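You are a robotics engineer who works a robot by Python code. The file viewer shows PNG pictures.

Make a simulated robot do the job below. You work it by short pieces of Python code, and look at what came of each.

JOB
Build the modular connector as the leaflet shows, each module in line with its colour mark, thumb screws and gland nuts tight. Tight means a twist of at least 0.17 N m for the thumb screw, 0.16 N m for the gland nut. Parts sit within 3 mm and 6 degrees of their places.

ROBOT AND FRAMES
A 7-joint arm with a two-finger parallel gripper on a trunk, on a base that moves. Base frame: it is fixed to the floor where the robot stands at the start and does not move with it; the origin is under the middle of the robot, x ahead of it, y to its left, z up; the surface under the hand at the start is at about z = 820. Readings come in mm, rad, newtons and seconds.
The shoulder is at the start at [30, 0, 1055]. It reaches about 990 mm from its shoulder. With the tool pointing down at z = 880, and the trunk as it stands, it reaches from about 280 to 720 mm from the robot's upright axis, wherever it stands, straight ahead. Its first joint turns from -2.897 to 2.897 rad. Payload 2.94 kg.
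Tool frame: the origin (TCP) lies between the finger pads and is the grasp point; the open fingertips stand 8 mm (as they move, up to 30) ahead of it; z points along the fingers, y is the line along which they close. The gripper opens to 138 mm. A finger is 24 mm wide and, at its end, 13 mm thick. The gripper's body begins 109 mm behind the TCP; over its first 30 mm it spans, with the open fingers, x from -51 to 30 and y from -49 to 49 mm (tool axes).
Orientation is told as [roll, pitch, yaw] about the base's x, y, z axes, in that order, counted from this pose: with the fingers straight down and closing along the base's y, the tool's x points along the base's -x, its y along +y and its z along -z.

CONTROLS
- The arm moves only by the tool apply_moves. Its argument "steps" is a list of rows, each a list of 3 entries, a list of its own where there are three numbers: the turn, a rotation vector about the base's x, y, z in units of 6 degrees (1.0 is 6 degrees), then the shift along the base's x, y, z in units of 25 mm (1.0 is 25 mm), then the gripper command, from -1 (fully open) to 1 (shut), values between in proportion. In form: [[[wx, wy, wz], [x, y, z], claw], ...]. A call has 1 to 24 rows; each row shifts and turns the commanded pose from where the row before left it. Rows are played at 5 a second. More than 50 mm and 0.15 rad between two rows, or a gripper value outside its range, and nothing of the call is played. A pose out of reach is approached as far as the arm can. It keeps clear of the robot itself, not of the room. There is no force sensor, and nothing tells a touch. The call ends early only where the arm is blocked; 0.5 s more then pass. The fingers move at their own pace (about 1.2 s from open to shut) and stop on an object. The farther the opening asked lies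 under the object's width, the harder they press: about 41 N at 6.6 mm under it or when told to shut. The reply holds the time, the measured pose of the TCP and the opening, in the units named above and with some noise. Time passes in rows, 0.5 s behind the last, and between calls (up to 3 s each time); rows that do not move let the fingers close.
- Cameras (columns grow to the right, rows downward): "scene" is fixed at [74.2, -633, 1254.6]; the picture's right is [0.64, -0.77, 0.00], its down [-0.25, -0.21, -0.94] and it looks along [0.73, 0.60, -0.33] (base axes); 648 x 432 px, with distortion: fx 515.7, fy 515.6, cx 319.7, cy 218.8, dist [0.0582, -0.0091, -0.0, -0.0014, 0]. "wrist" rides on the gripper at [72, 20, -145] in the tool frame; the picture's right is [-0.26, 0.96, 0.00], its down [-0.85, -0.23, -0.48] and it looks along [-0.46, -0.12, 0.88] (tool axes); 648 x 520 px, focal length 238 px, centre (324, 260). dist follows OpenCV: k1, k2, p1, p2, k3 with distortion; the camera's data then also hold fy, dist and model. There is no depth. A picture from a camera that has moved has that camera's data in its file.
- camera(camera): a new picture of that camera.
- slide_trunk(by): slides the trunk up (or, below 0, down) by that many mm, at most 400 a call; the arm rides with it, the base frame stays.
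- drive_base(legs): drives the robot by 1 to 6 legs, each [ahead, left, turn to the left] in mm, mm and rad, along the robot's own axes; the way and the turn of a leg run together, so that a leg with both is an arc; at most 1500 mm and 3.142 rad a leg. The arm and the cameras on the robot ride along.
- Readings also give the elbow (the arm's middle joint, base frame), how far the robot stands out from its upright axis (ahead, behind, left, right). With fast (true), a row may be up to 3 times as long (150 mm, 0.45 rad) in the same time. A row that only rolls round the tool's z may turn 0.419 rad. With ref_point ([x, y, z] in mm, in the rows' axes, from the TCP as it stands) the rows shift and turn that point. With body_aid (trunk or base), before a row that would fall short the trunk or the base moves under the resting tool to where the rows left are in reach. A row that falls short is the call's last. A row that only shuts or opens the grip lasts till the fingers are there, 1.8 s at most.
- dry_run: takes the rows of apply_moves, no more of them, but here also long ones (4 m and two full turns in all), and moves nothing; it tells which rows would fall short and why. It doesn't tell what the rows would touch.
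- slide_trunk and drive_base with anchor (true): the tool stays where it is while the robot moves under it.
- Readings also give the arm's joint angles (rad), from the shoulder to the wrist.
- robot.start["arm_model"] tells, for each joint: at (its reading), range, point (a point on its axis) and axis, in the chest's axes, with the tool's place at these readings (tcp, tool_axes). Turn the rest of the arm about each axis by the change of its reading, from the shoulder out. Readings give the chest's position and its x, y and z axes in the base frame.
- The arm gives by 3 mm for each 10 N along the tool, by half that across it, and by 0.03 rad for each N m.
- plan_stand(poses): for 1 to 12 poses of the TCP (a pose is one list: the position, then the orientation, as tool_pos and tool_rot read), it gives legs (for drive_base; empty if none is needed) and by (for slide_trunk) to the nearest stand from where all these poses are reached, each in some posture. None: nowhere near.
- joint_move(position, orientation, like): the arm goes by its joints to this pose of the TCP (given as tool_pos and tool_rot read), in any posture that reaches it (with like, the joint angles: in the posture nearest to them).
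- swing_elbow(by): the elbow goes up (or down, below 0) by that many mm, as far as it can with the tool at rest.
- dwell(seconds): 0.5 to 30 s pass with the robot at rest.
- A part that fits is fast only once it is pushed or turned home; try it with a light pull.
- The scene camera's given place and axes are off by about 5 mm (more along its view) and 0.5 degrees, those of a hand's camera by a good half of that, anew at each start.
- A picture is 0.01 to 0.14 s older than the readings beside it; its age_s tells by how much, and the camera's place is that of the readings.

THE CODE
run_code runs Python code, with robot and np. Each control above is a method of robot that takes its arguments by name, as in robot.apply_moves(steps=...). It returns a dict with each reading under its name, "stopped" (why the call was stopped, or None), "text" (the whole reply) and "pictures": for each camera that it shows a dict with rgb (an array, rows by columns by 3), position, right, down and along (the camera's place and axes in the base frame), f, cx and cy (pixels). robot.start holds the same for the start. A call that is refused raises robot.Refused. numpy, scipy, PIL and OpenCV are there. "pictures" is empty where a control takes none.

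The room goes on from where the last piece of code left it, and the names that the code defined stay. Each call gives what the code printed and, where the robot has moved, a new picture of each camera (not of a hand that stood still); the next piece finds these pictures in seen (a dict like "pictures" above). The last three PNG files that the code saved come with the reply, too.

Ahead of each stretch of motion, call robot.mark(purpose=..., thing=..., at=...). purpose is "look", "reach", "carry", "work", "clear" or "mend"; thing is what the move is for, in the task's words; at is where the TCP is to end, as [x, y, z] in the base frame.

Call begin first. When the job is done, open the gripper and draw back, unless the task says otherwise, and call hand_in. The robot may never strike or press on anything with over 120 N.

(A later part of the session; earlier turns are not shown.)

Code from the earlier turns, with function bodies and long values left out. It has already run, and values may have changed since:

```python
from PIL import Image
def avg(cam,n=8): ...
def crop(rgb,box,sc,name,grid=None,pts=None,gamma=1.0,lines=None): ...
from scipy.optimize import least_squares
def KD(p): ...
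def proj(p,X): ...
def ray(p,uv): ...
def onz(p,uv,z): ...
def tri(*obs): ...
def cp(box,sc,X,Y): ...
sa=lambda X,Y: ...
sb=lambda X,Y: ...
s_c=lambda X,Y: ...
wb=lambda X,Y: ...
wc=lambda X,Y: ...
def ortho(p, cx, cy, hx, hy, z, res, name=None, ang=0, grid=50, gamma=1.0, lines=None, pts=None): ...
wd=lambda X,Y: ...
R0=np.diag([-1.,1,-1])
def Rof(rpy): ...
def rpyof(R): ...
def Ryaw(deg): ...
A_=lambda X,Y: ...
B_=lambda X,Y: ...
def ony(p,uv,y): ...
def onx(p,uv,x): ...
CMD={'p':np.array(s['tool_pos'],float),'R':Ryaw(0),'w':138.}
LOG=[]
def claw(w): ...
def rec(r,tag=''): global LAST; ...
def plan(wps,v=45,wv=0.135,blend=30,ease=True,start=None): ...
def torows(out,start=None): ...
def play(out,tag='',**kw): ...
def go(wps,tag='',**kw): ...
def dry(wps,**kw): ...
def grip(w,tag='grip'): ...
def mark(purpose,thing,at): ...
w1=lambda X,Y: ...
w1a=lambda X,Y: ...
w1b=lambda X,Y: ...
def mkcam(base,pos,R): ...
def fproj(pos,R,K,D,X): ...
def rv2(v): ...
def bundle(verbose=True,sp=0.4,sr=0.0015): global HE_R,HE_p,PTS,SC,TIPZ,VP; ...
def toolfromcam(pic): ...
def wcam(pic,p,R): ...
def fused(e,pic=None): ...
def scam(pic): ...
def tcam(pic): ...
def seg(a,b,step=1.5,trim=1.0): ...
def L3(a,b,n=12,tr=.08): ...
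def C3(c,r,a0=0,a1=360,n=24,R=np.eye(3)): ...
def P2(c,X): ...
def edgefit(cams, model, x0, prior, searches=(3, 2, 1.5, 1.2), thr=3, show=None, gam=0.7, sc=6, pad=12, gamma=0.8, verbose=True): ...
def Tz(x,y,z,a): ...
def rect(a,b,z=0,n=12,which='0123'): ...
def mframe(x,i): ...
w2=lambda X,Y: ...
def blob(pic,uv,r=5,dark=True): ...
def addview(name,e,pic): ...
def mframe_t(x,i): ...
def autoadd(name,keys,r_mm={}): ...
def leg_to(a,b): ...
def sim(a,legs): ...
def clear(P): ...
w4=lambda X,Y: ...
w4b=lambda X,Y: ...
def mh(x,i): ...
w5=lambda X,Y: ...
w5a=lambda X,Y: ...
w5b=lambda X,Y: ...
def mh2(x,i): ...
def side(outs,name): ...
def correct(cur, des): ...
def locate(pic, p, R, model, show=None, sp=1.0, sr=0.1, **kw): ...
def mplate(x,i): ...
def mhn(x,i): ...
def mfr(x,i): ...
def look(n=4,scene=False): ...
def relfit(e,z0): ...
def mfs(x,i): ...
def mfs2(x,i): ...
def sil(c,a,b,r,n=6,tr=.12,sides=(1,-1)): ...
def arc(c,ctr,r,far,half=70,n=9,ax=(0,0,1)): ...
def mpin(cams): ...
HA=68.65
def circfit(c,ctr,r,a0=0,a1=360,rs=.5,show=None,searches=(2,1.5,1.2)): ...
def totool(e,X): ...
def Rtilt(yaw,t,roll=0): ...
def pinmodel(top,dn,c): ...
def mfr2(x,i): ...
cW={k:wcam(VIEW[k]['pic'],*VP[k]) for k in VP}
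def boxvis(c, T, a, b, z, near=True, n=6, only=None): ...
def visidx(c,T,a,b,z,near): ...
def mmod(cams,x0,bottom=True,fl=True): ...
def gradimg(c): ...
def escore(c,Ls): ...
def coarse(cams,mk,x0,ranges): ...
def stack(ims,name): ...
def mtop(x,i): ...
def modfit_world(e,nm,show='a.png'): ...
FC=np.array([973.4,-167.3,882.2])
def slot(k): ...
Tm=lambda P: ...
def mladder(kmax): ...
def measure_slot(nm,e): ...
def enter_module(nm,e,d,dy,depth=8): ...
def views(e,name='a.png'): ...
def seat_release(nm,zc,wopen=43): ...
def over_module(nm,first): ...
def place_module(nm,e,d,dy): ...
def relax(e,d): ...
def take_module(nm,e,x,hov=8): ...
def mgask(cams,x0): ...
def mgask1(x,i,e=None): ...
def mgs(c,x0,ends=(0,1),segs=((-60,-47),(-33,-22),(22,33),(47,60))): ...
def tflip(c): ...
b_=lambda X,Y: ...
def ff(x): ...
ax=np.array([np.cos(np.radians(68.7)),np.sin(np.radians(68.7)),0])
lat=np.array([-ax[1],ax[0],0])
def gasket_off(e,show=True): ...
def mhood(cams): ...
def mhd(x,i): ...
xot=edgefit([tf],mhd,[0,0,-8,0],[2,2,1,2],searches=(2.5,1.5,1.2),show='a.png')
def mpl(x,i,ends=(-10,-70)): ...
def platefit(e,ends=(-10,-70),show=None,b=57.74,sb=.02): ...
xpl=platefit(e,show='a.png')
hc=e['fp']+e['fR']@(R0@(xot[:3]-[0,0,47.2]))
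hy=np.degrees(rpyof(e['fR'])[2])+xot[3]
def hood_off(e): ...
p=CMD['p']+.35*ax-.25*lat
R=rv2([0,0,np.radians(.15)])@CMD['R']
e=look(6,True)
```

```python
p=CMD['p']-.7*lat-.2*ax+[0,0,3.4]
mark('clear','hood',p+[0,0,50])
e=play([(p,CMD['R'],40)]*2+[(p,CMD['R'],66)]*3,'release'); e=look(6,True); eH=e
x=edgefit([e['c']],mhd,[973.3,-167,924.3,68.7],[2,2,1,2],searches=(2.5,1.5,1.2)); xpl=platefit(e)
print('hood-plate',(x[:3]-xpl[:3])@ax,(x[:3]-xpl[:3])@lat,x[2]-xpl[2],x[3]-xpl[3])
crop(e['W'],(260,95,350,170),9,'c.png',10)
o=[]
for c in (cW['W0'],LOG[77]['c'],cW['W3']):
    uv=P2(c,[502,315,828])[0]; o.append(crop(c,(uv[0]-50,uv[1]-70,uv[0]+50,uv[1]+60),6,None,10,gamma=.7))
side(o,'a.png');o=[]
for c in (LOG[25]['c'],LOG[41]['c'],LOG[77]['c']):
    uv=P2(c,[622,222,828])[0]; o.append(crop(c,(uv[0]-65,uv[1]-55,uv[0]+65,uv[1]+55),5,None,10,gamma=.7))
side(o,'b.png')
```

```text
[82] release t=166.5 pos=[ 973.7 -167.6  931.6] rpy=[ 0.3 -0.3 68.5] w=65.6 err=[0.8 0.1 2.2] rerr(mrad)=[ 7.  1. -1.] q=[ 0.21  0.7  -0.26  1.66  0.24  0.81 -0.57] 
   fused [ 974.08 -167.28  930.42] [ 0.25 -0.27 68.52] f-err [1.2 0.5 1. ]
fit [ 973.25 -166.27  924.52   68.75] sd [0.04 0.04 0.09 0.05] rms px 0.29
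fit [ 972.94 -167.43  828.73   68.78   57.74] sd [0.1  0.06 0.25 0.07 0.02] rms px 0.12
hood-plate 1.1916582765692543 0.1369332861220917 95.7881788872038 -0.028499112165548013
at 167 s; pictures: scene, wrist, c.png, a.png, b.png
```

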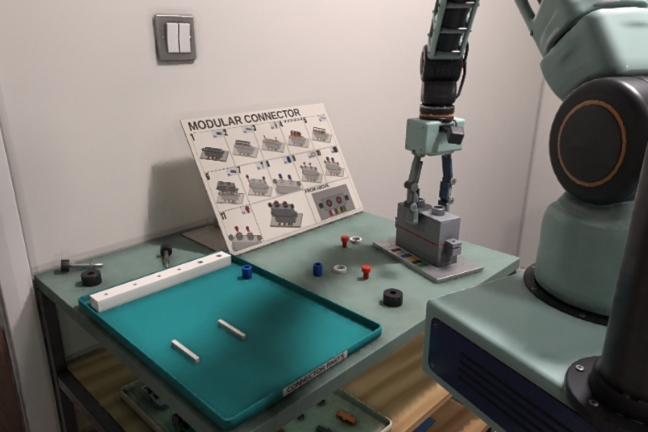

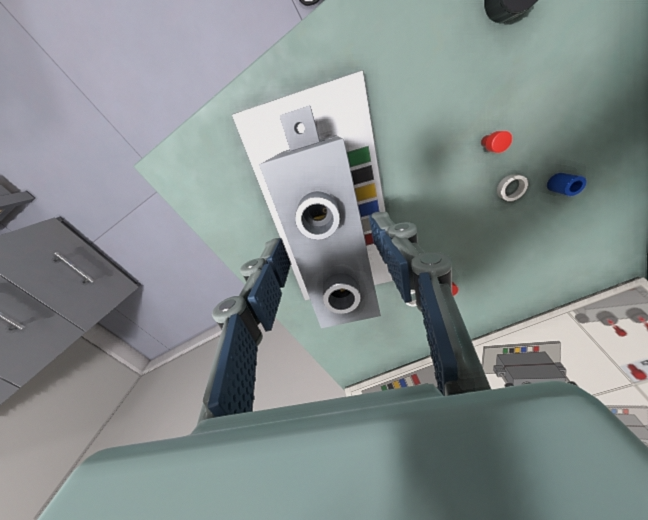

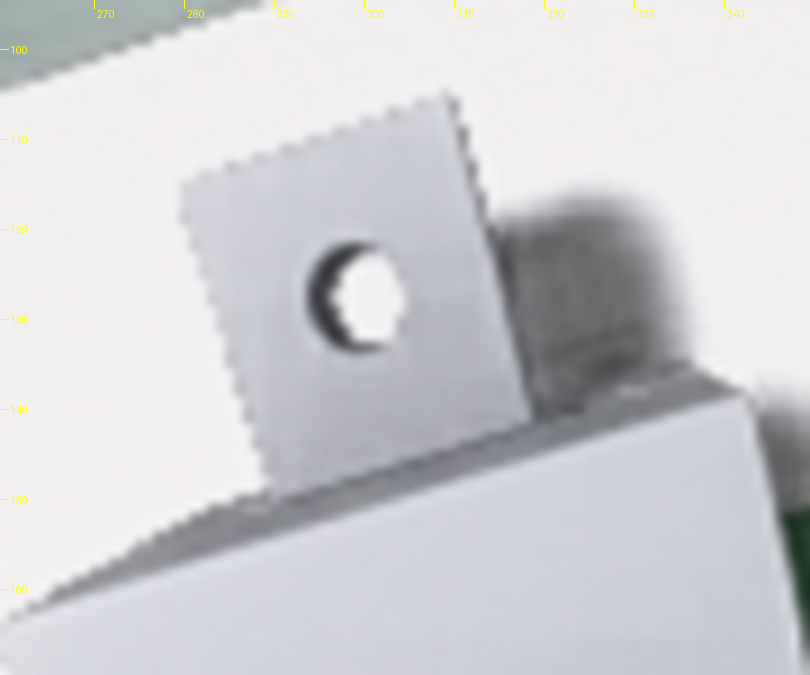

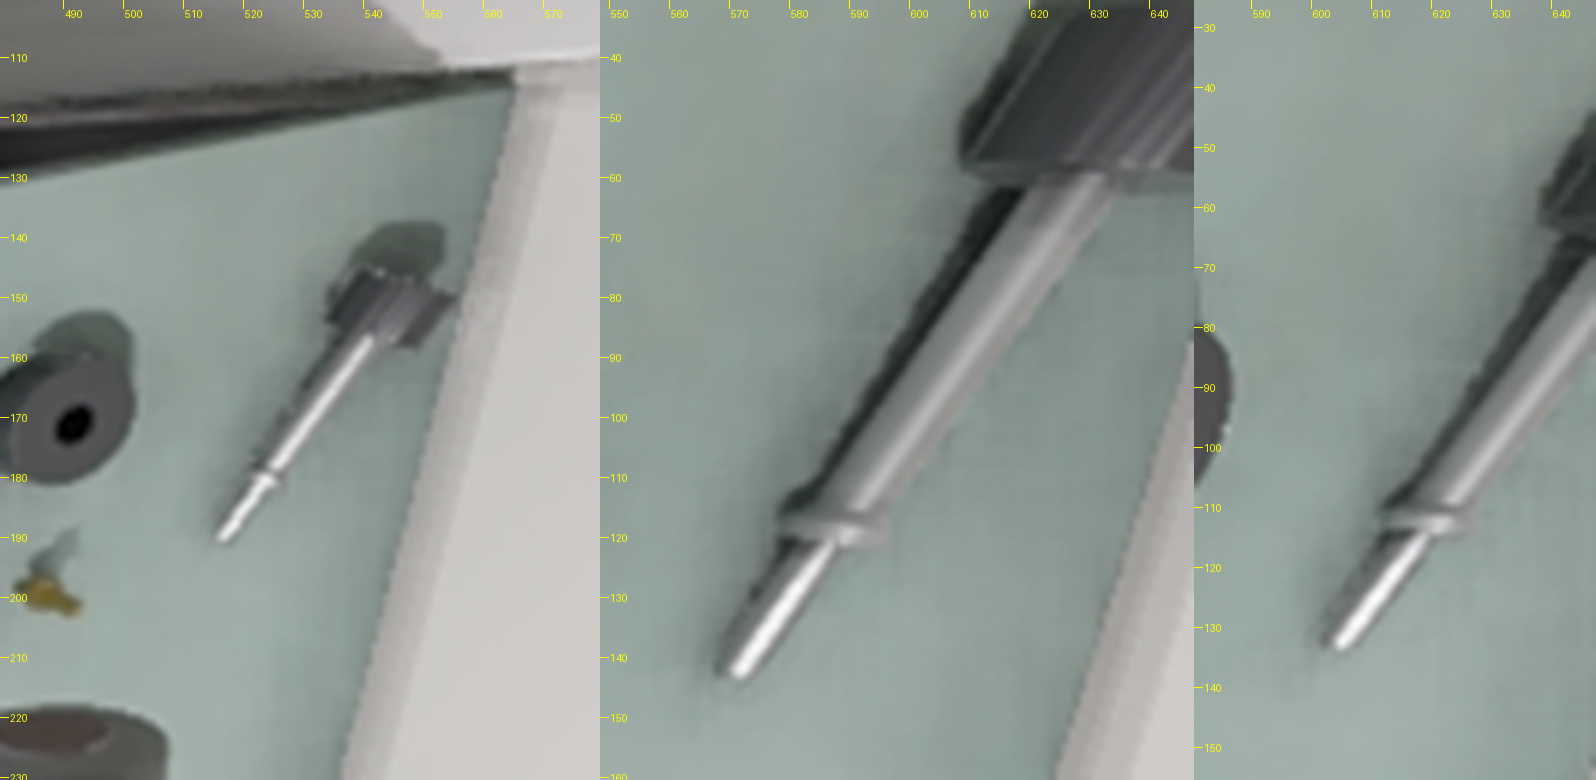

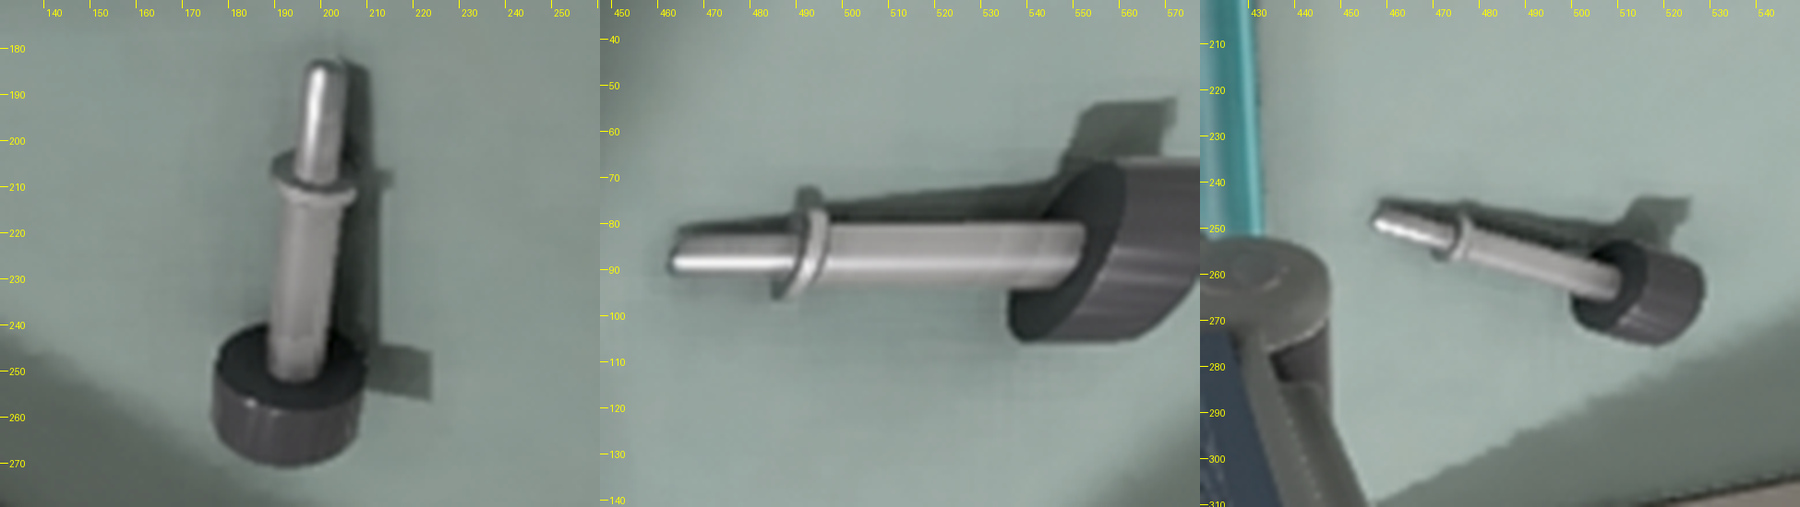

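```python
def sdir(az,el): az,el=np.radians(az),np.radians(el); return np.array([np.cos(az)*np.cos(el),np.sin(az)*np.cos(el),np.sin(el)])
# x: tip xyz, az, el (tip->head), r_tip, L_collar, r_collar, r_shaft, L_head0, L_head1, r_head
def screwlines(c,tip,u,D,parts='tcsh'):
    P=lambda h:tip+u*h; L=[]
    front=(c['position']-P(D[4]))@u<0     # camera sees the head's underside
    if 't' in parts: L+=sil(c,P(2),P(D[1]-4),D[0],6)
    if 'e' in parts: L+=[arc(c,P(0),D[0]-.9,(c['position']-tip)@u<0,50,5,ax=u)]
    if 'c' in parts: L+=[arc(c,P(D[1]+1),D[2],False,85,9,ax=u)[[0,1,2]],arc(c,P(D[1]+1),D[2],False,85,9,ax=u)[[6,7,8]]]
    if 's' in parts: L+=sil(c,P(D[1]+6),P(D[4]-9),D[3],10)
    if 'h' in parts: L+=sil(c,P(D[4]),P(D[5]),D[6],6)+[arc(c,P(D[5]),D[6],not front,65,11,ax=u),arc(c,P(D[4]),D[6],False,65,11,ax=u)]
    return L
def mscrew(cams,parts):
    return lambda x,i:screwlines(cams[i],x[:3],sdir(x[3],x[4]),x[5:],parts[i])
c25,c41,c77=LOG[25]['c'],LOG[41]['c'],LOG[77]['c']
bb=lambda k,X,Y:cp([(134,169),(447,31),(419,200)][k],5,X-600*k,Y)
t2,_=tri((c25,bb(0,327,68)),(c41,bb(1,673,254)),(c77,bb(2,1377,215)));print(t2,_)
h2,_=tri((c25,bb(0,297,362)),(c41,bb(1,1063,255)),(c77,bb(2,1607,280)));print(h2,_,np.linalg.norm(h2-t2))
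u=(h2-t2)/np.linalg.norm(h2-t2); az=np.degrees(np.arctan2(u[1],u[0])); el=np.degrees(np.arcsin(u[2])); print(az,el)
cams=[c25,c41,c77,cW['W1']]
xs2=edgefit(cams,mscrew(cams,['tesh']*4),[*t2,az,el,2.9,18,6,4.3,np.linalg.norm(h2-t2),np.linalg.norm(h2-t2)+14,12],[2,2,2,3,3,1,.1,.1,1,3,3,2],searches=(3,2,1.5,1.2),show='a.png')
```

```text
[598.87 192.43 823.24] [[6.3, -0.7], [-0.9, 1.8], [0.6, 2.7]]
[629.74 237.29 827.78] [[5.2, -0.0], [-2.1, 2.3], [0.3, 2.5]] 54.6439719110366
55.46777762398825 4.768158913800858
fit [599.24 194.69 823.5   53.85   5.58   3.15  18.     6.     4.69  51.85  63.58  12.89] sd [0.19 0.24 0.36 0.1  0.54 0.06 0.1  0.1  0.06 0.28 0.4  0.08] rms px 0.43
at 167 s; pictures: a.png
```

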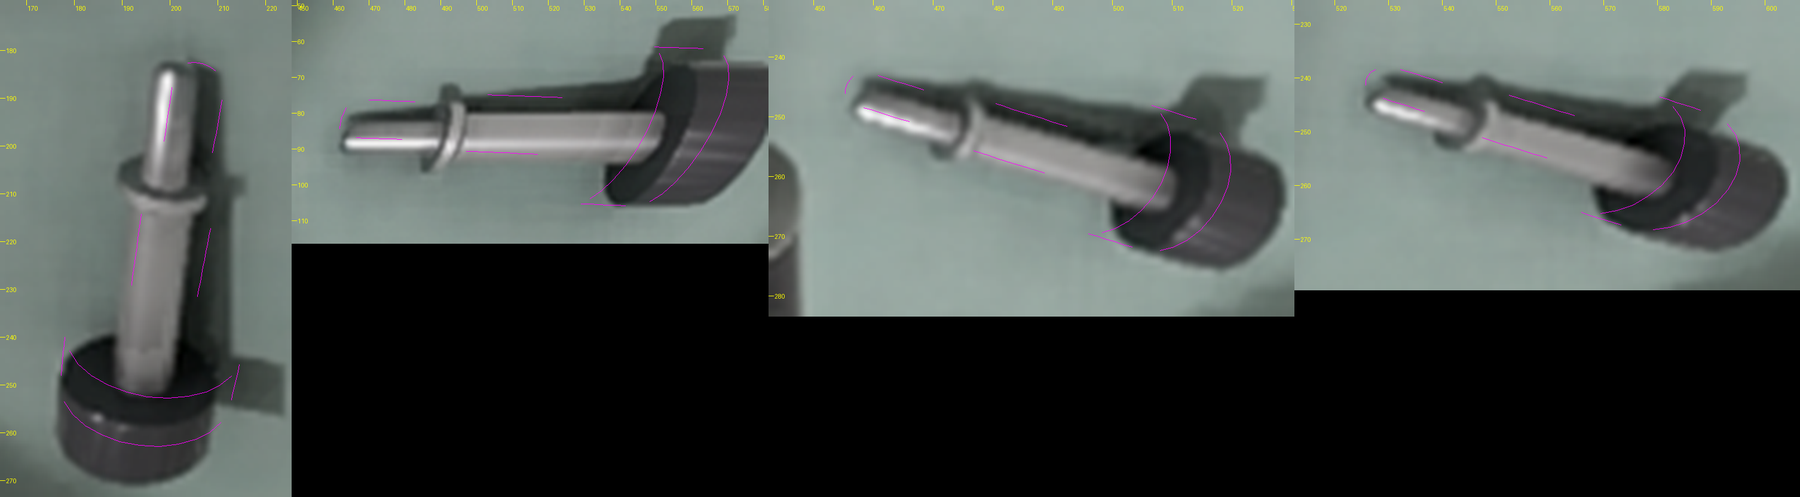

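```python
A=np.array
t2,r_=tri((c25,A([201,183.5])),(c41,A([463.5,86])),(c77,A([457.5,247.3])));print(t2,r_)
k2,r_=tri((c25,A([198.3,207.5])),(c41,A([491.3,87])),(c77,A([474,252.3])));print(k2,r_,np.linalg.norm(k2-t2))
h2,r_=tri((c25,A([194.3,248])),(c41,A([548.5,86.5])),(c77,A([508,262])));print(h2,r_,np.linalg.norm(h2-t2))
u=(h2-t2)/np.linalg.norm(h2-t2); az=np.degrees(np.arctan2(u[1],u[0])); el=np.degrees(np.arcsin(u[2])); print(az,el)
xs2=edgefit(cams,mscrew(cams,['tesh']*4),[*t2,az,el,2.9,18,6,4.3,np.linalg.norm(h2-t2),np.linalg.norm(h2-t2)+14,12],[2,2,2,3,3,1,.1,.1,1,3,3,2],searches=(2,1.5,1.2),show='a.png')
t1,r_=tri((cW['W0'],A([516.2,190.3])),(c77,A([571,143.3])),(cW['W3'],A([604,133.5])),(c25,A([333.3,260.5])),(SC,sa(478,311)));print(t1,r_)
h1,r_=tri((cW['W0'],A([541.5,156])),(c77,A([627.5,55])),(SC,sa(172,315)));print(h1,r_,np.linalg.norm(h1-t1))
u=(h1-t1)/np.linalg.norm(h1-t1); az=np.degrees(np.arctan2(u[1],u[0])); el=np.degrees(np.arcsin(u[2])); print(az,el)
cams1=[cW['W0'],c77,SC]
xs1=edgefit(cams1,mscrew(cams1,['tesh','tes','tesh']),[*t1,az,xs2[4],*xs2[5:]],[2,2,1,3,.3]+[.05]*7,searches=(2,1.5,1.2),show='b.png')
crop(c25,(380,100,648,420),4,'c.png',20,gamma=.7)
```

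```text
[602.21 194.13 823.38] [[0.8, 1.2], [0.5, 0.1], [-1.1, -0.0]]
[614.22 210.87 824.17] [[0.4, 1.1], [0.3, 0.2], [-1.0, -0.2]] 20.61166022395492
[636.08 243.4  829.4 ] [[0.2, 0.7], [0.8, 0.1], [-1.1, -0.3]] 60.08502021993707
55.4898996263143 5.748944392780075
fit [602.91 195.45 822.51  55.2    8.44   2.21  18.     6.     3.73  58.11  70.63  11.7 ] sd [0.11 0.15 0.25 0.06 0.32 0.04 0.1  0.1  0.05 0.17 0.2  0.05] rms px 0.45
[529.1  297.57 825.53] [[-0.0, -0.1], [-1.4, 0.5], [0.5, -0.6], [-0.8, 0.4], [-0.3, -0.1]]
[476.32 321.57 836.4 ] [[-0.8, -0.8], [0.6, 2.7], [-0.4, -0.2]] 58.99054806868709
155.55028882370084 10.623540807499662
fit [528.62 297.44 825.86 156.29   8.5    2.21  18.     6.     4.1   58.12  70.65  11.65] sd [0.13 0.28 0.27 0.33 0.23 0.05 0.05 0.05 0.06 0.05 0.05 0.08] rms px 0.39
at 167 s; pictures: a.png, b.png, c.png
```

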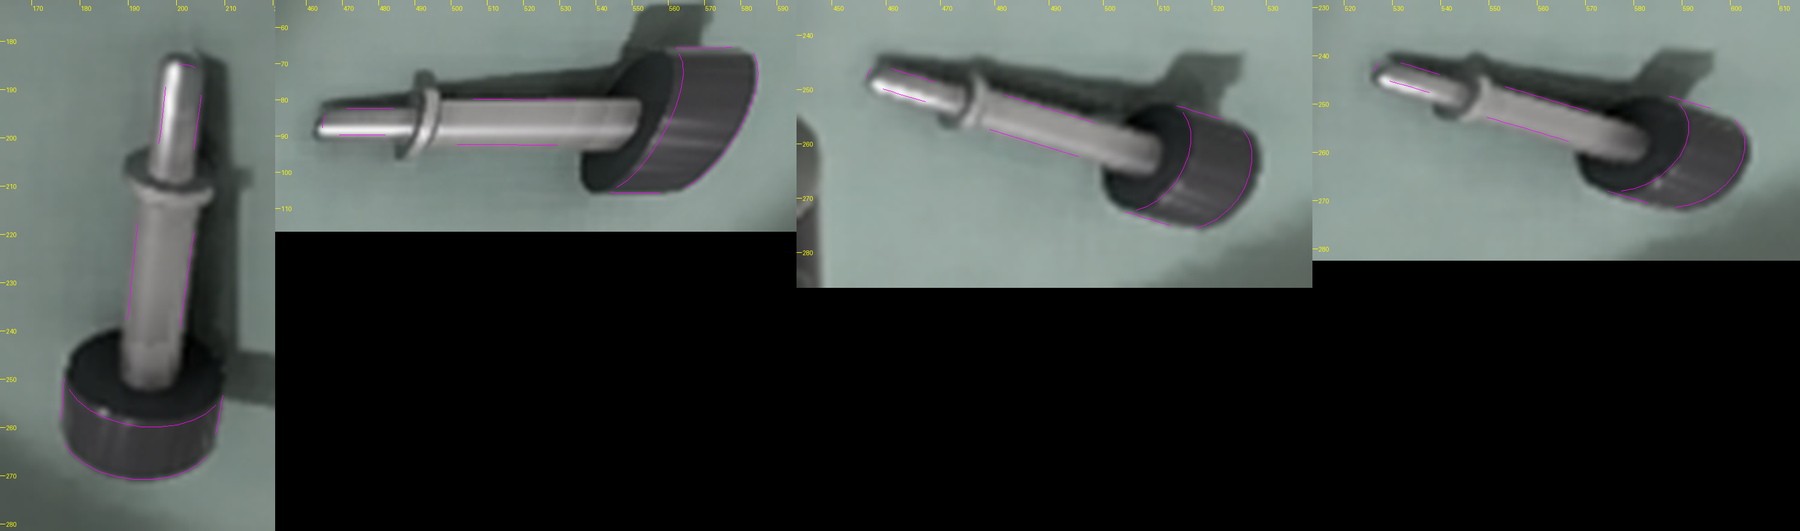

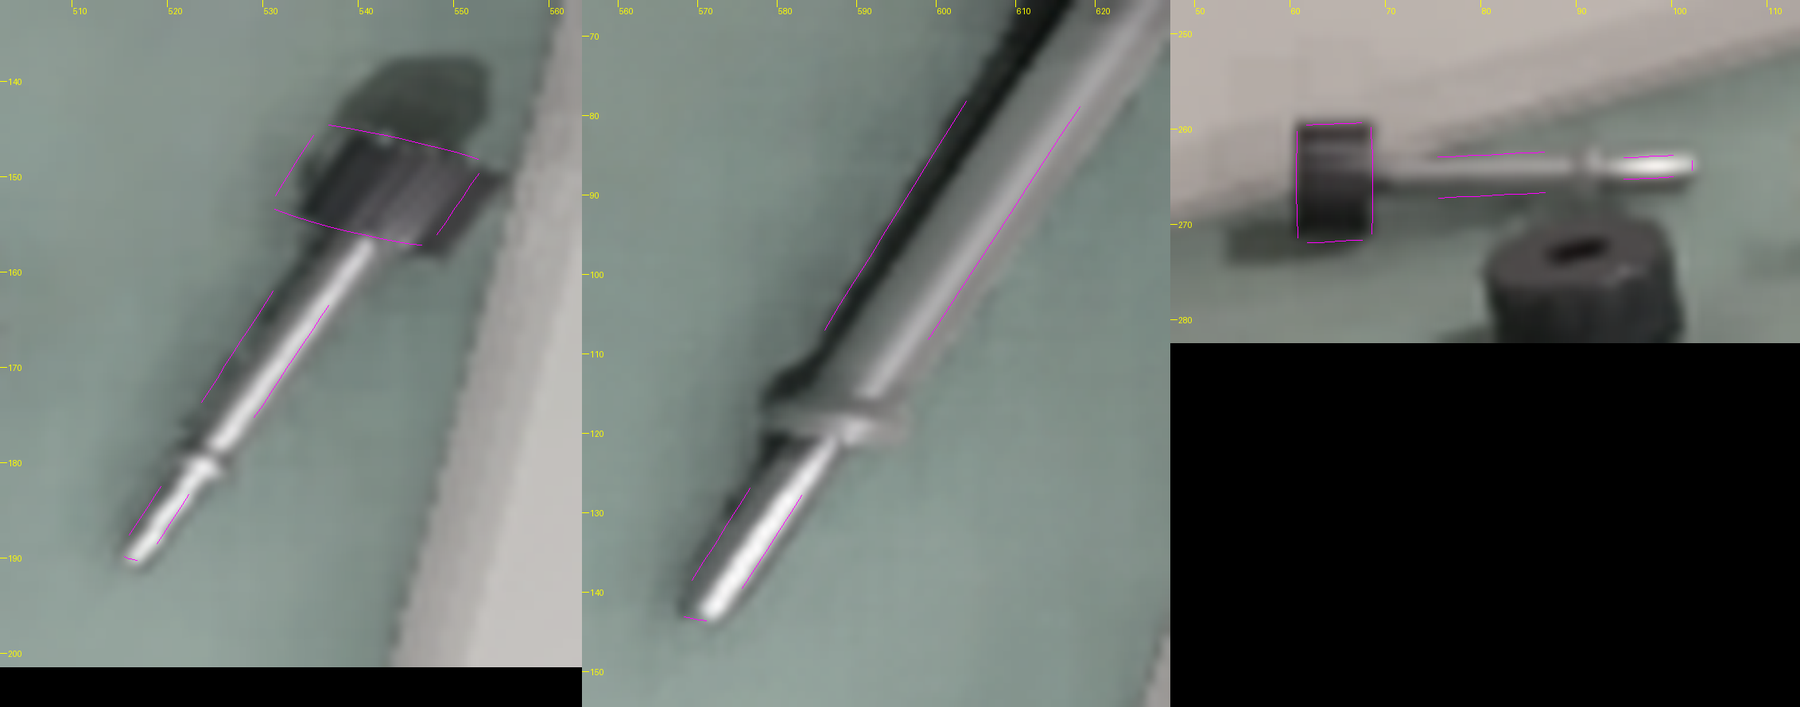

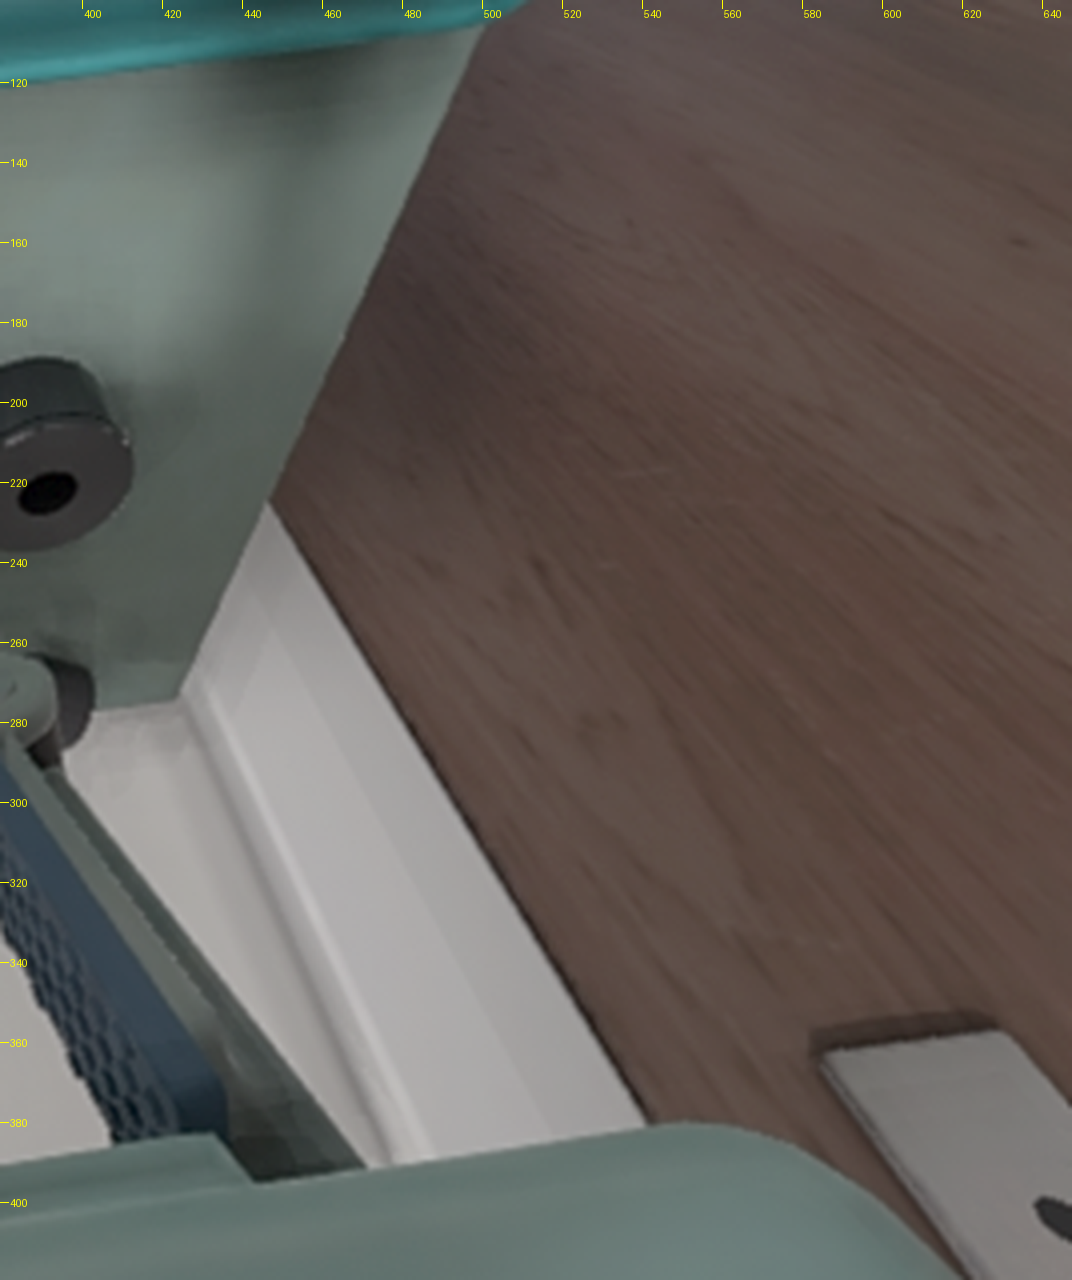

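```python
HOODC=np.array([973.3,-166.6,924.4]); HOODA=68.72
print('switch',[onx(SC,uv,0) is None for uv in []])
nw=np.array([0.091,0.996,0]); dw=nw@[427,367,0]
def onwall(c,uv): d=ray(c,uv)[0]; return c['position']+d*(dw-nw@c['position'])/(d@nw)
print('switch corners',onwall(SC,(153,14)),onwall(SC,(196,62)))
a0=np.array([596.5,-578,1.204]);a1=np.array([340,-592,1.1]);a2=np.array([72,-100,.26])
legs=[leg_to(a0,a1),leg_to(a1,a2)];P=sim(a0,legs);print(legs,P[-1],clear(P[:100]),clear(P[100:]))
for mid in ([300,-585,1.2],[280,-580,1.3],[250,-560,1.3],[230,-545,1.2]):
    l=[leg_to(a0,A(mid)),leg_to(A(mid),a2)];P=sim(a0,l);print(mid,clear(P[:100]),clear(P[100:]))
```

```text
switch []
switch corners [ 728.34  339.47 1286.85] [ 816.35  331.43 1194.26]
[[-117.15146781449582, 228.7428538281278, -0.10399999999999987], [104.0076469955662, 567.6238773268115, -0.8400000000000001]] [  72.   -100.      0.26] 306.5403180607806 254.49781892461309
[300, -585, 1.2] 306.3847996292899 274.9543655878697
[280, -580, 1.3] 306.1986992755771 288.31910714831974
[250, -560, 1.3] 306.006318178361 294.4102773730823
[230, -545, 1.2] 306.05586382854926 292.14385886398765
at 167 s; pictures: none, as the robot has not moved
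```

```python
best=[]
for mx in range(120,340,20):
  for my in range(-600,-500,10):
    for mh_ in (1.0,1.2,1.3,1.4,1.5):
        l=[leg_to(a0,A([mx,my,mh_])),leg_to(A([mx,my,mh_]),a2)];P=sim(a0,l)[::4]
        cl=min(clear(P[4:25]),clear(P[25:]))
        if cl>306: best.append((np.hypot(*l[0][:2])+np.hypot(*l[1][:2])+200*(abs(l[0][2])+abs(l[1][2])),mx,my,mh_,cl))
best.sort(); print(best[:5])
_,mx,my,mh_,cl=best[0]; legs=[[float(v) for v in l] for l in (leg_to(a0,A([mx,my,mh_])),leg_to(A([mx,my,mh_]),a2))]; print(legs)
p=CMD['p']+[0,0,62]
e=go([(p,None,34,25)][:0]+[(p,None,None,25)],'clear hood')
def drive(legs,tag='drive'):
    e0=LAST; r0=e0['r']
    r=robot.drive_base(legs=legs); print(r['text'])
    h0=np.arctan2(r0['chest axes'][0][1],r0['chest axes'][0][0]); h1=np.arctan2(r['chest axes'][0][1],r['chest axes'][0][0]); Q=rv2([0,0,h1-h0])
    W=avg('wrist',4); fp,fR=fused(dict(p=A(r['tool_pos']),R=Rof(r['tool_rot'])),W)
    CMD['p']=fp-Q@(e0['fp']-e0['cp']); CMD['R']=Q@CMD['R']
    rec(r,tag); return look(4,True)
look(2)
mark('reach','thumb screw',[625,-163,990])
e=drive(legs)
```

```text
[(np.float64(1068.9707783323495), 160, -520, 1.0, 306.08229239240666), (np.float64(1071.8172699067823), 200, -550, 1.2, 306.5528368728883), (np.float64(1077.2111875538023), 180, -540, 1.2, 306.5622365393847), (np.float64(1077.7827210407634), 160, -530, 1.0, 307.7967828368027), (np.float64(1081.2282701820177), 200, -560, 1.2, 308.6799391039107)]
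[[-145.7263048839736, 416.3339137889423, -0.20399999999999996], [180.42294091007344, 400.28719826407735, -0.74]]
[83] clear hood t=168.0 pos=[ 973.7 -168.8  993.4] rpy=[ 0.3 -0.3 68.5] w=65.6 err=[ 0.8 -1.1  2. ] rerr(mrad)=[ 7.  1. -1.] q=[ 0.19  0.6  -0.28  1.62  0.2   0.94 -0.54] 
   fused [ 974.09 -168.49  993.16] [ 0.22 -0.29 68.54] f-err [ 1.2 -0.8  1.8]
clock: 175.8
tool_pos: [628.1, -172.2, 993.2]
tool_rot: [0.002, -0.007, 0.245]
width: 65.6
joint angles: [0.194, 0.602, -0.283, 1.625, 0.202, 0.941, -0.541]
elbow: [335.4, -92.4, 1441.7]
trunk travel left (down, up): [-386.0, 68.0]
robot x, y, heading: [77.4, -102.6, 0.248]
stands out: [569.0, 283.0, 283.0, 283.0]
chest position: [73.8, -102.7, 1166.1]
chest axes: [[0.9684, 0.2494, 0.0001], [-0.2494, 0.9684, 0.0002], [-0.0001, -0.0002, 1.0]]
[84] drive t=175.8 pos=[ 628.1 -172.2  993.2] rpy=[ 0.1 -0.4 14. ] w=65.6 err=[-0.5 -1.8  1.8] rerr(mrad)=[ 2. -8. -0.] q=[ 0.19  0.6  -0.28  1.62  0.2   0.94 -0.54] 
   fused [ 628.68 -171.81  993.2 ] [ 0.16 -0.35 14.01] f-err [ 0.1 -1.5  1.8]
at 176 s; pictures: scene, wrist
```

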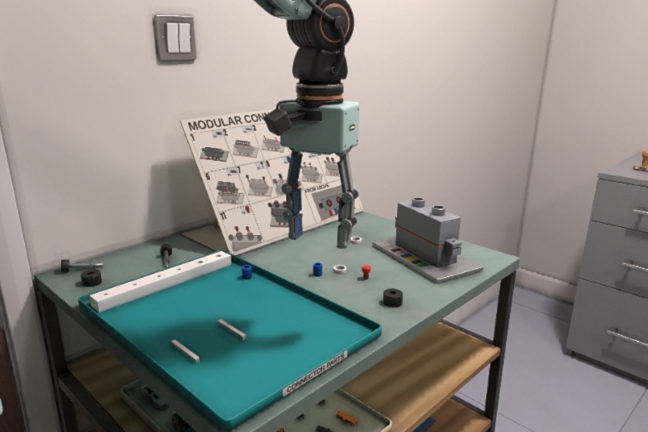

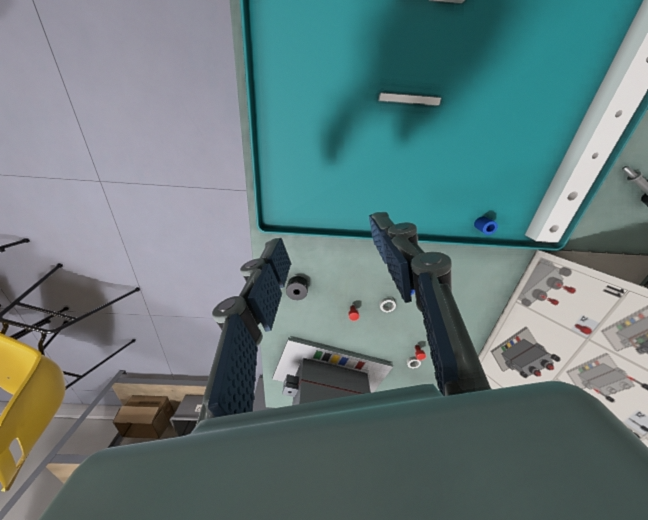

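```python
def boxl(lo,hi,Q=np.eye(3),o=np.zeros(3)):
    import itertools
    V=np.array(list(itertools.product(*zip(lo,hi))),float); E=[(i,j) for i in range(8) for j in range(i) if bin(i^j).count('1')==1]
    return [np.linspace(V[i],V[j],6)@Q.T+o for i,j in E]
def handlines():
    L=boxl([-51,-49,-178],[30,49,-109])
    L+=boxl([-16,-16,-30],[16,16,3],HE_R.T,HE_p)
    for z,r_ in((-185,40),(-235,40)): L.append(C3([0,0,z],r_,0,359,n=20))
    for Q in (np.eye(3),rv2([np.pi/2,0,0]),rv2([0,np.pi/2,0])): L.append(C3([0,0,-272],52,0,359,n=20,R=Q))
    return L
o=[]
for E in (e,LOG[71],LOG[53]):
    L=[P2(SC,l@E['fR'].T+E['fp']) for l in handlines()]; Aa=np.vstack(L); lo=Aa.min(0)-15; hi=Aa.max(0)+15
    o.append(crop(E['S'],(lo[0],lo[1],hi[0],hi[1]),5,None,None,lines=L))
side(o,'a.png')
# leaflet side and wall
for nm,obs in {'base rear':((c25,(160,305)),(LOG[24]['c'],(174,286)),(c77,(574,301))),'leaf foot':((c41,(440,243)),(LOG[65]['c'],(400,136)),(LOG[47]['c'],(366,41)))}.items(): print(nm,tri(*[(c,A(u,float)) for c,u in obs]))
crop(c25,(0,150,330,420),4,'b.png',20,gamma=.6)
crop(c77,(420,100,648,420),4,'c.png',20,gamma=.6,lines=[P2(c77,L3([430,358.6,821],[760,328.6,821])),P2(c77,L3([430,366.7,821],[760,336.7,821]))])
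```

```text
base rear (array([738.65, 334.67, 816.73]), [[-0.6, 0.8], [-0.1, -0.8], [0.4, -0.5]])
leaf foot (array([712.54, 131.14, 831.27]), [[-0.2, 0.3], [-0.2, -0.7], [0.6, 0.2]])
at 176 s; pictures: a.png, b.png, c.png
```

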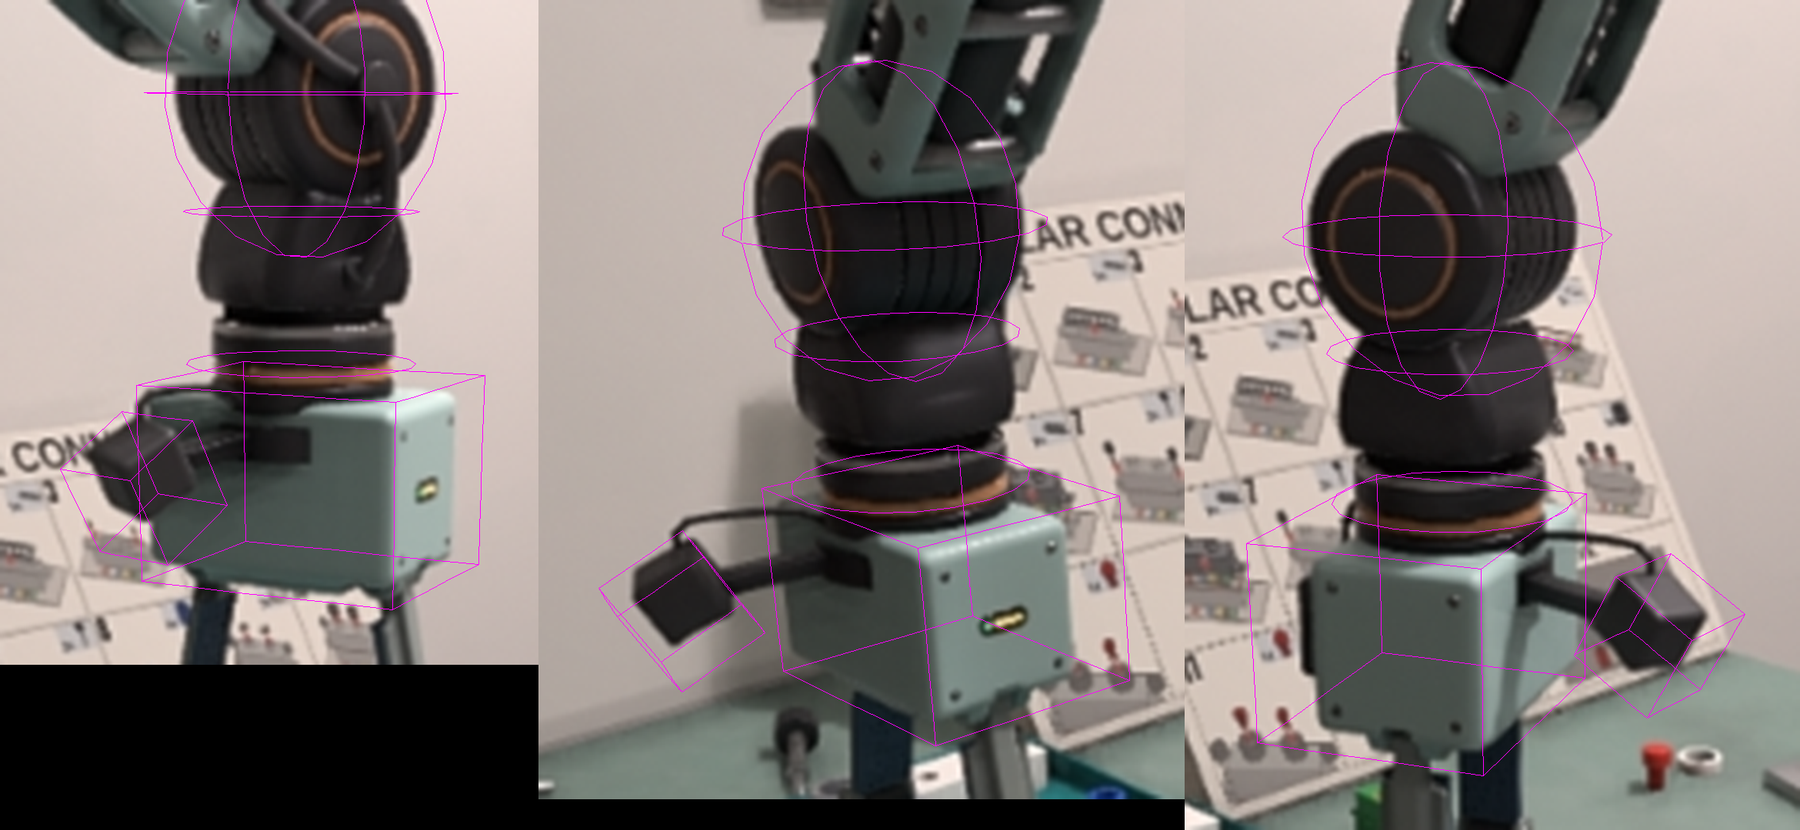

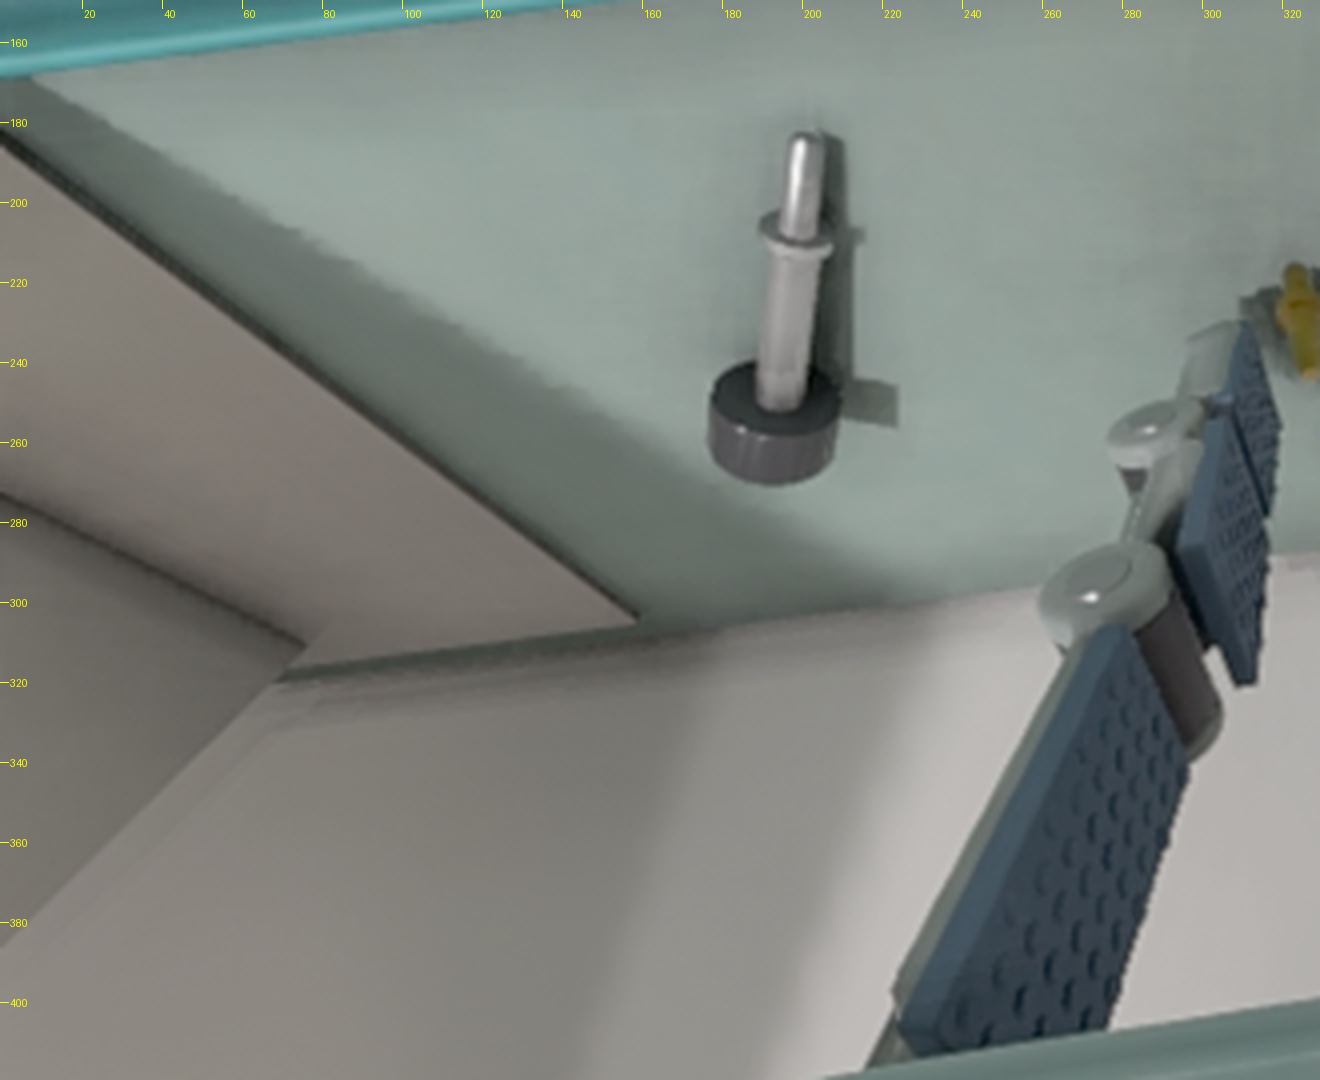

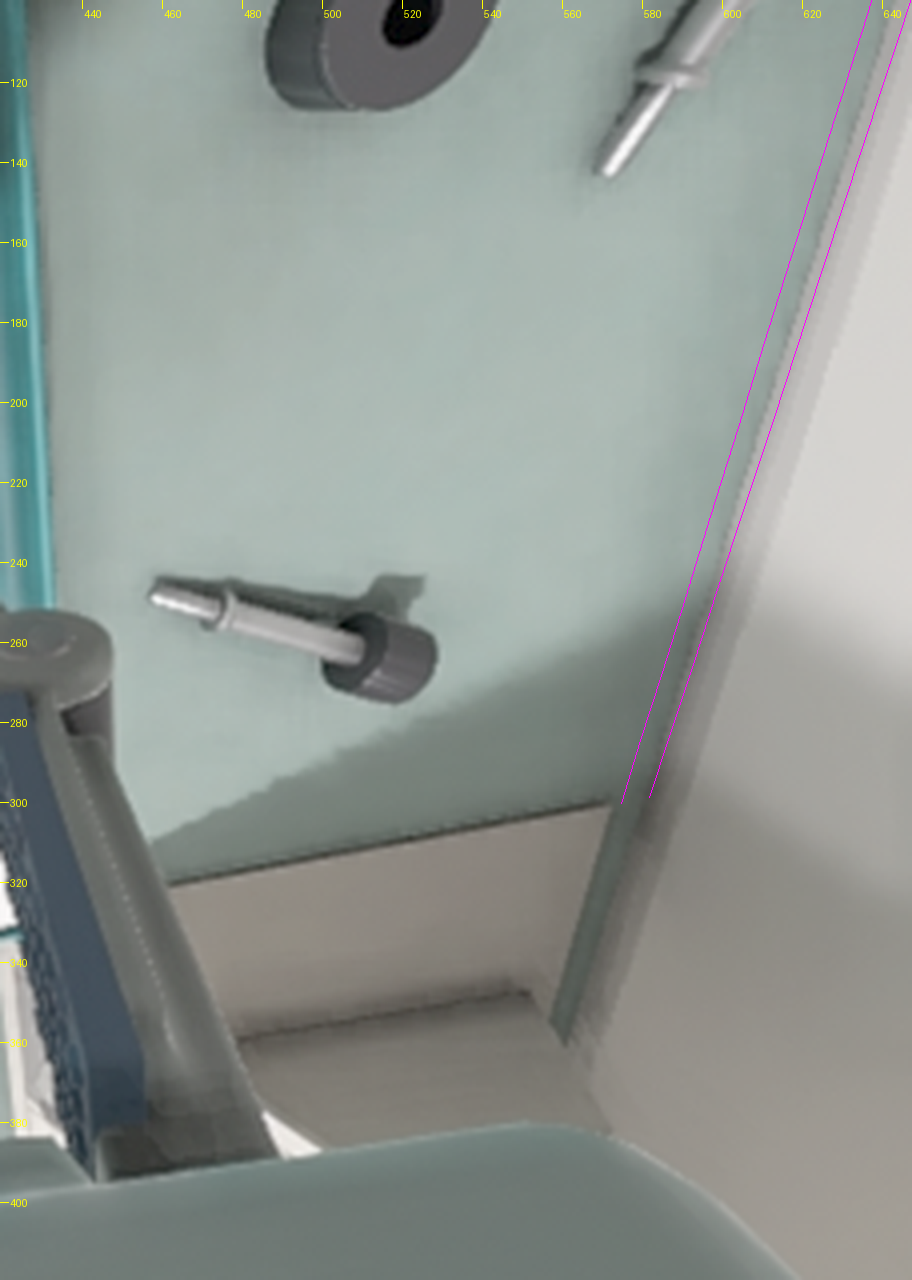

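```python
HP=np.vstack(handlines())
def fingerpts(w):
    L=[]
    for sg in(1,-1):
        L+=boxl([-12,w/2,-5],[12,w/2+13,29.5]); L+=boxl([-15,w/2,-60],[15,w/2+23,-2])
        if sg==1: A1=np.vstack(L); L=[]
    A2=A1*[1,-1,1]; return np.vstack([A1,A2])
LF0=A([712,131,827.]);LFu=A([728,283,1089.])-LF0;LFv=A([430,-39,0.])
def clearance(p,R,w=34):
    X=np.vstack([HP,fingerpts(w)])@R.T+p
    wall=(dw-X@nw).min(); fr=X[(X[:,0]<432)]; arch=(dw-7-fr@nw).min() if len(fr) else 999
    a=np.clip((X-LF0)@LFu/(LFu@LFu),0,1);b=np.clip((X-LF0)@LFv/(LFv@LFv),0,1)
    lf=np.linalg.norm(X-LF0-a[:,None]*LFu-b[:,None]*LFv,axis=1).min()
    return A([wall,arch,lf,X[:,2].min()-821]).round(0)
def Rscrew(az,lean=0,roll=0):
    # camera toward the head; lean>0 toward the head; roll about the screw's level axis
    return rv2(np.radians(roll)*sdir(az,0))@Rtilt(az-180,lean)
HTOOL=A([-4,0,20.5])
H2=A([602.4,194.6,823.4])+65.5*sdir(55.2,8.5); H1=A([529,297.8,824])+65.5*sdir(155.2,8.4); print(H1,H2)
for lean,roll in((0,0),(-4,0),(-4,-4),(-6,0)):
    R=Rscrew(55.2,lean,roll); p=H2-R@HTOOL; print('s2',lean,roll,R[:,2],[clearance(p-R[:,2]*h,R) for h in(0,30,60)])
for lean,roll in((0,-12),(0,-15),(-4,-12),(-4,-15),(0,12)):
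    R=Rscrew(155.2,lean,roll); p=H1-R@A([-4,0,23]); print('s1',lean,roll,R[:,2],[clearance(p-R[:,2]*h,R,31) for h in(0,30)])
R2=Rscrew(55.2,-5,0); p2=H2-R2@HTOOL
wps=[([585,60,990],Ryaw(-70),None),(p2-R2[:,2]*65+[-15,-15,0],R2,36),(p2-R2[:,2]*32,None,None,20)]
out=plan(wps); print(np.min([clearance(p,R,w) for p,R,w in out],0)); dry(wps+[(p2,None,None,20)])
```

```text
[470.18 324.98 833.57] [639.37 247.79 833.08]
s2 0 0 [ 0.  0. -1.] [array([ 10., 999.,  25.,   3.]), array([ 10., 999.,  25.,  33.]), array([ 10., 999.,  19.,  63.])]
s2 -4 0 [ 0.04  0.06 -1.  ] [array([ 21., 999.,  31.,   3.]), array([ 23., 999.,  25.,  32.]), array([ 25., 999.,  16.,  62.])]
s2 -4 -4 [ 0.1   0.02 -1.  ] [array([ 15., 999.,  42.,   0.]), array([ 15., 999.,  39.,  30.]), array([ 16., 999.,  31.,  60.])]
s2 -6 0 [ 0.06  0.09 -0.99] [array([ 27., 999.,  33.,   2.]), array([ 29., 999.,  24.,  32.]), array([ 32., 999.,  15.,  62.])]
s1 0 -12 [ 0.09  0.19 -0.98] [array([  1.,  -3., 216.,   0.]), array([  7.,   3., 216.,  30.])]
s1 0 -15 [ 0.11  0.23 -0.97] [array([  3.,   6., 219.,  -1.]), array([ 10.,  13., 219.,  28.])]
s1 -4 -12 [ 0.02  0.22 -0.98] [array([  2.,   3., 203.,  -0.]), array([  8.,   9., 201.,  29.])]
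s1 -4 -15 [ 0.04  0.26 -0.96] [array([  4.,  12., 205.,  -2.]), array([ 12.,  20., 205.,  27.])]
s1 0 12 [-0.09 -0.19 -0.98] [array([-72., -75., 206.,   0.]), array([-78., -80., 207.,  30.])]
[ 26. 999.  20.  34.]
24 every row is in reach
at 176 s; pictures: scene, wrist
```

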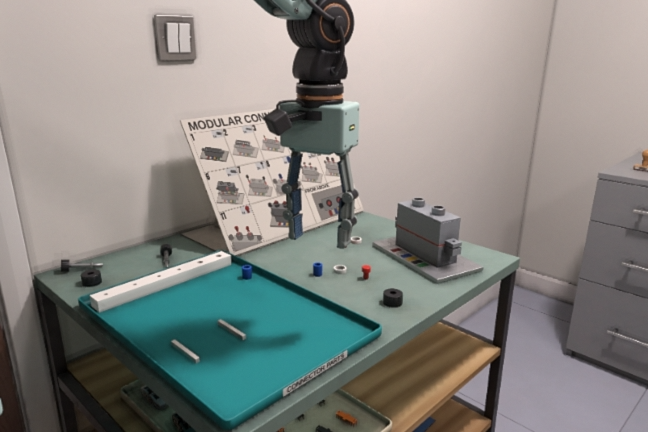

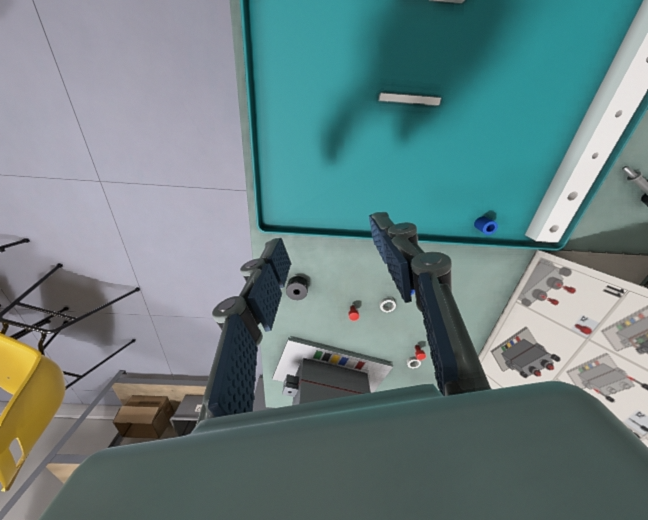

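```python
e=look(4,True)
Image.fromarray(e['W']['rgb'].astype(np.uint8)).resize((1296,1040),Image.LANCZOS).save('a.png')
Image.fromarray(e['S']['rgb'].astype(np.uint8)).resize((1296,864),Image.LANCZOS).save('b.png')
print(e['r']['text'])
```

```text
   fused [ 628.68 -171.81  993.2 ] [ 0.16 -0.35 14.01] f-err [ 0.1 -1.5  1.8]
clock: 175.8
tool_pos: [628.1, -172.2, 993.2]
tool_rot: [0.002, -0.007, 0.245]
width: 65.6
joint angles: [0.194, 0.602, -0.283, 1.625, 0.202, 0.941, -0.541]
elbow: [335.4, -92.4, 1441.7]
trunk travel left (down, up): [-386.0, 68.0]
robot x, y, heading: [77.4, -102.6, 0.248]
stands out: [569.0, 283.0, 283.0, 283.0]
chest position: [73.8, -102.7, 1166.1]
chest axes: [[0.9684, 0.2494, 0.0001], [-0.2494, 0.9684, 0.0002], [-0.0001, -0.0002, 1.0]]
at 176 s; pictures: a.png, b.png
```

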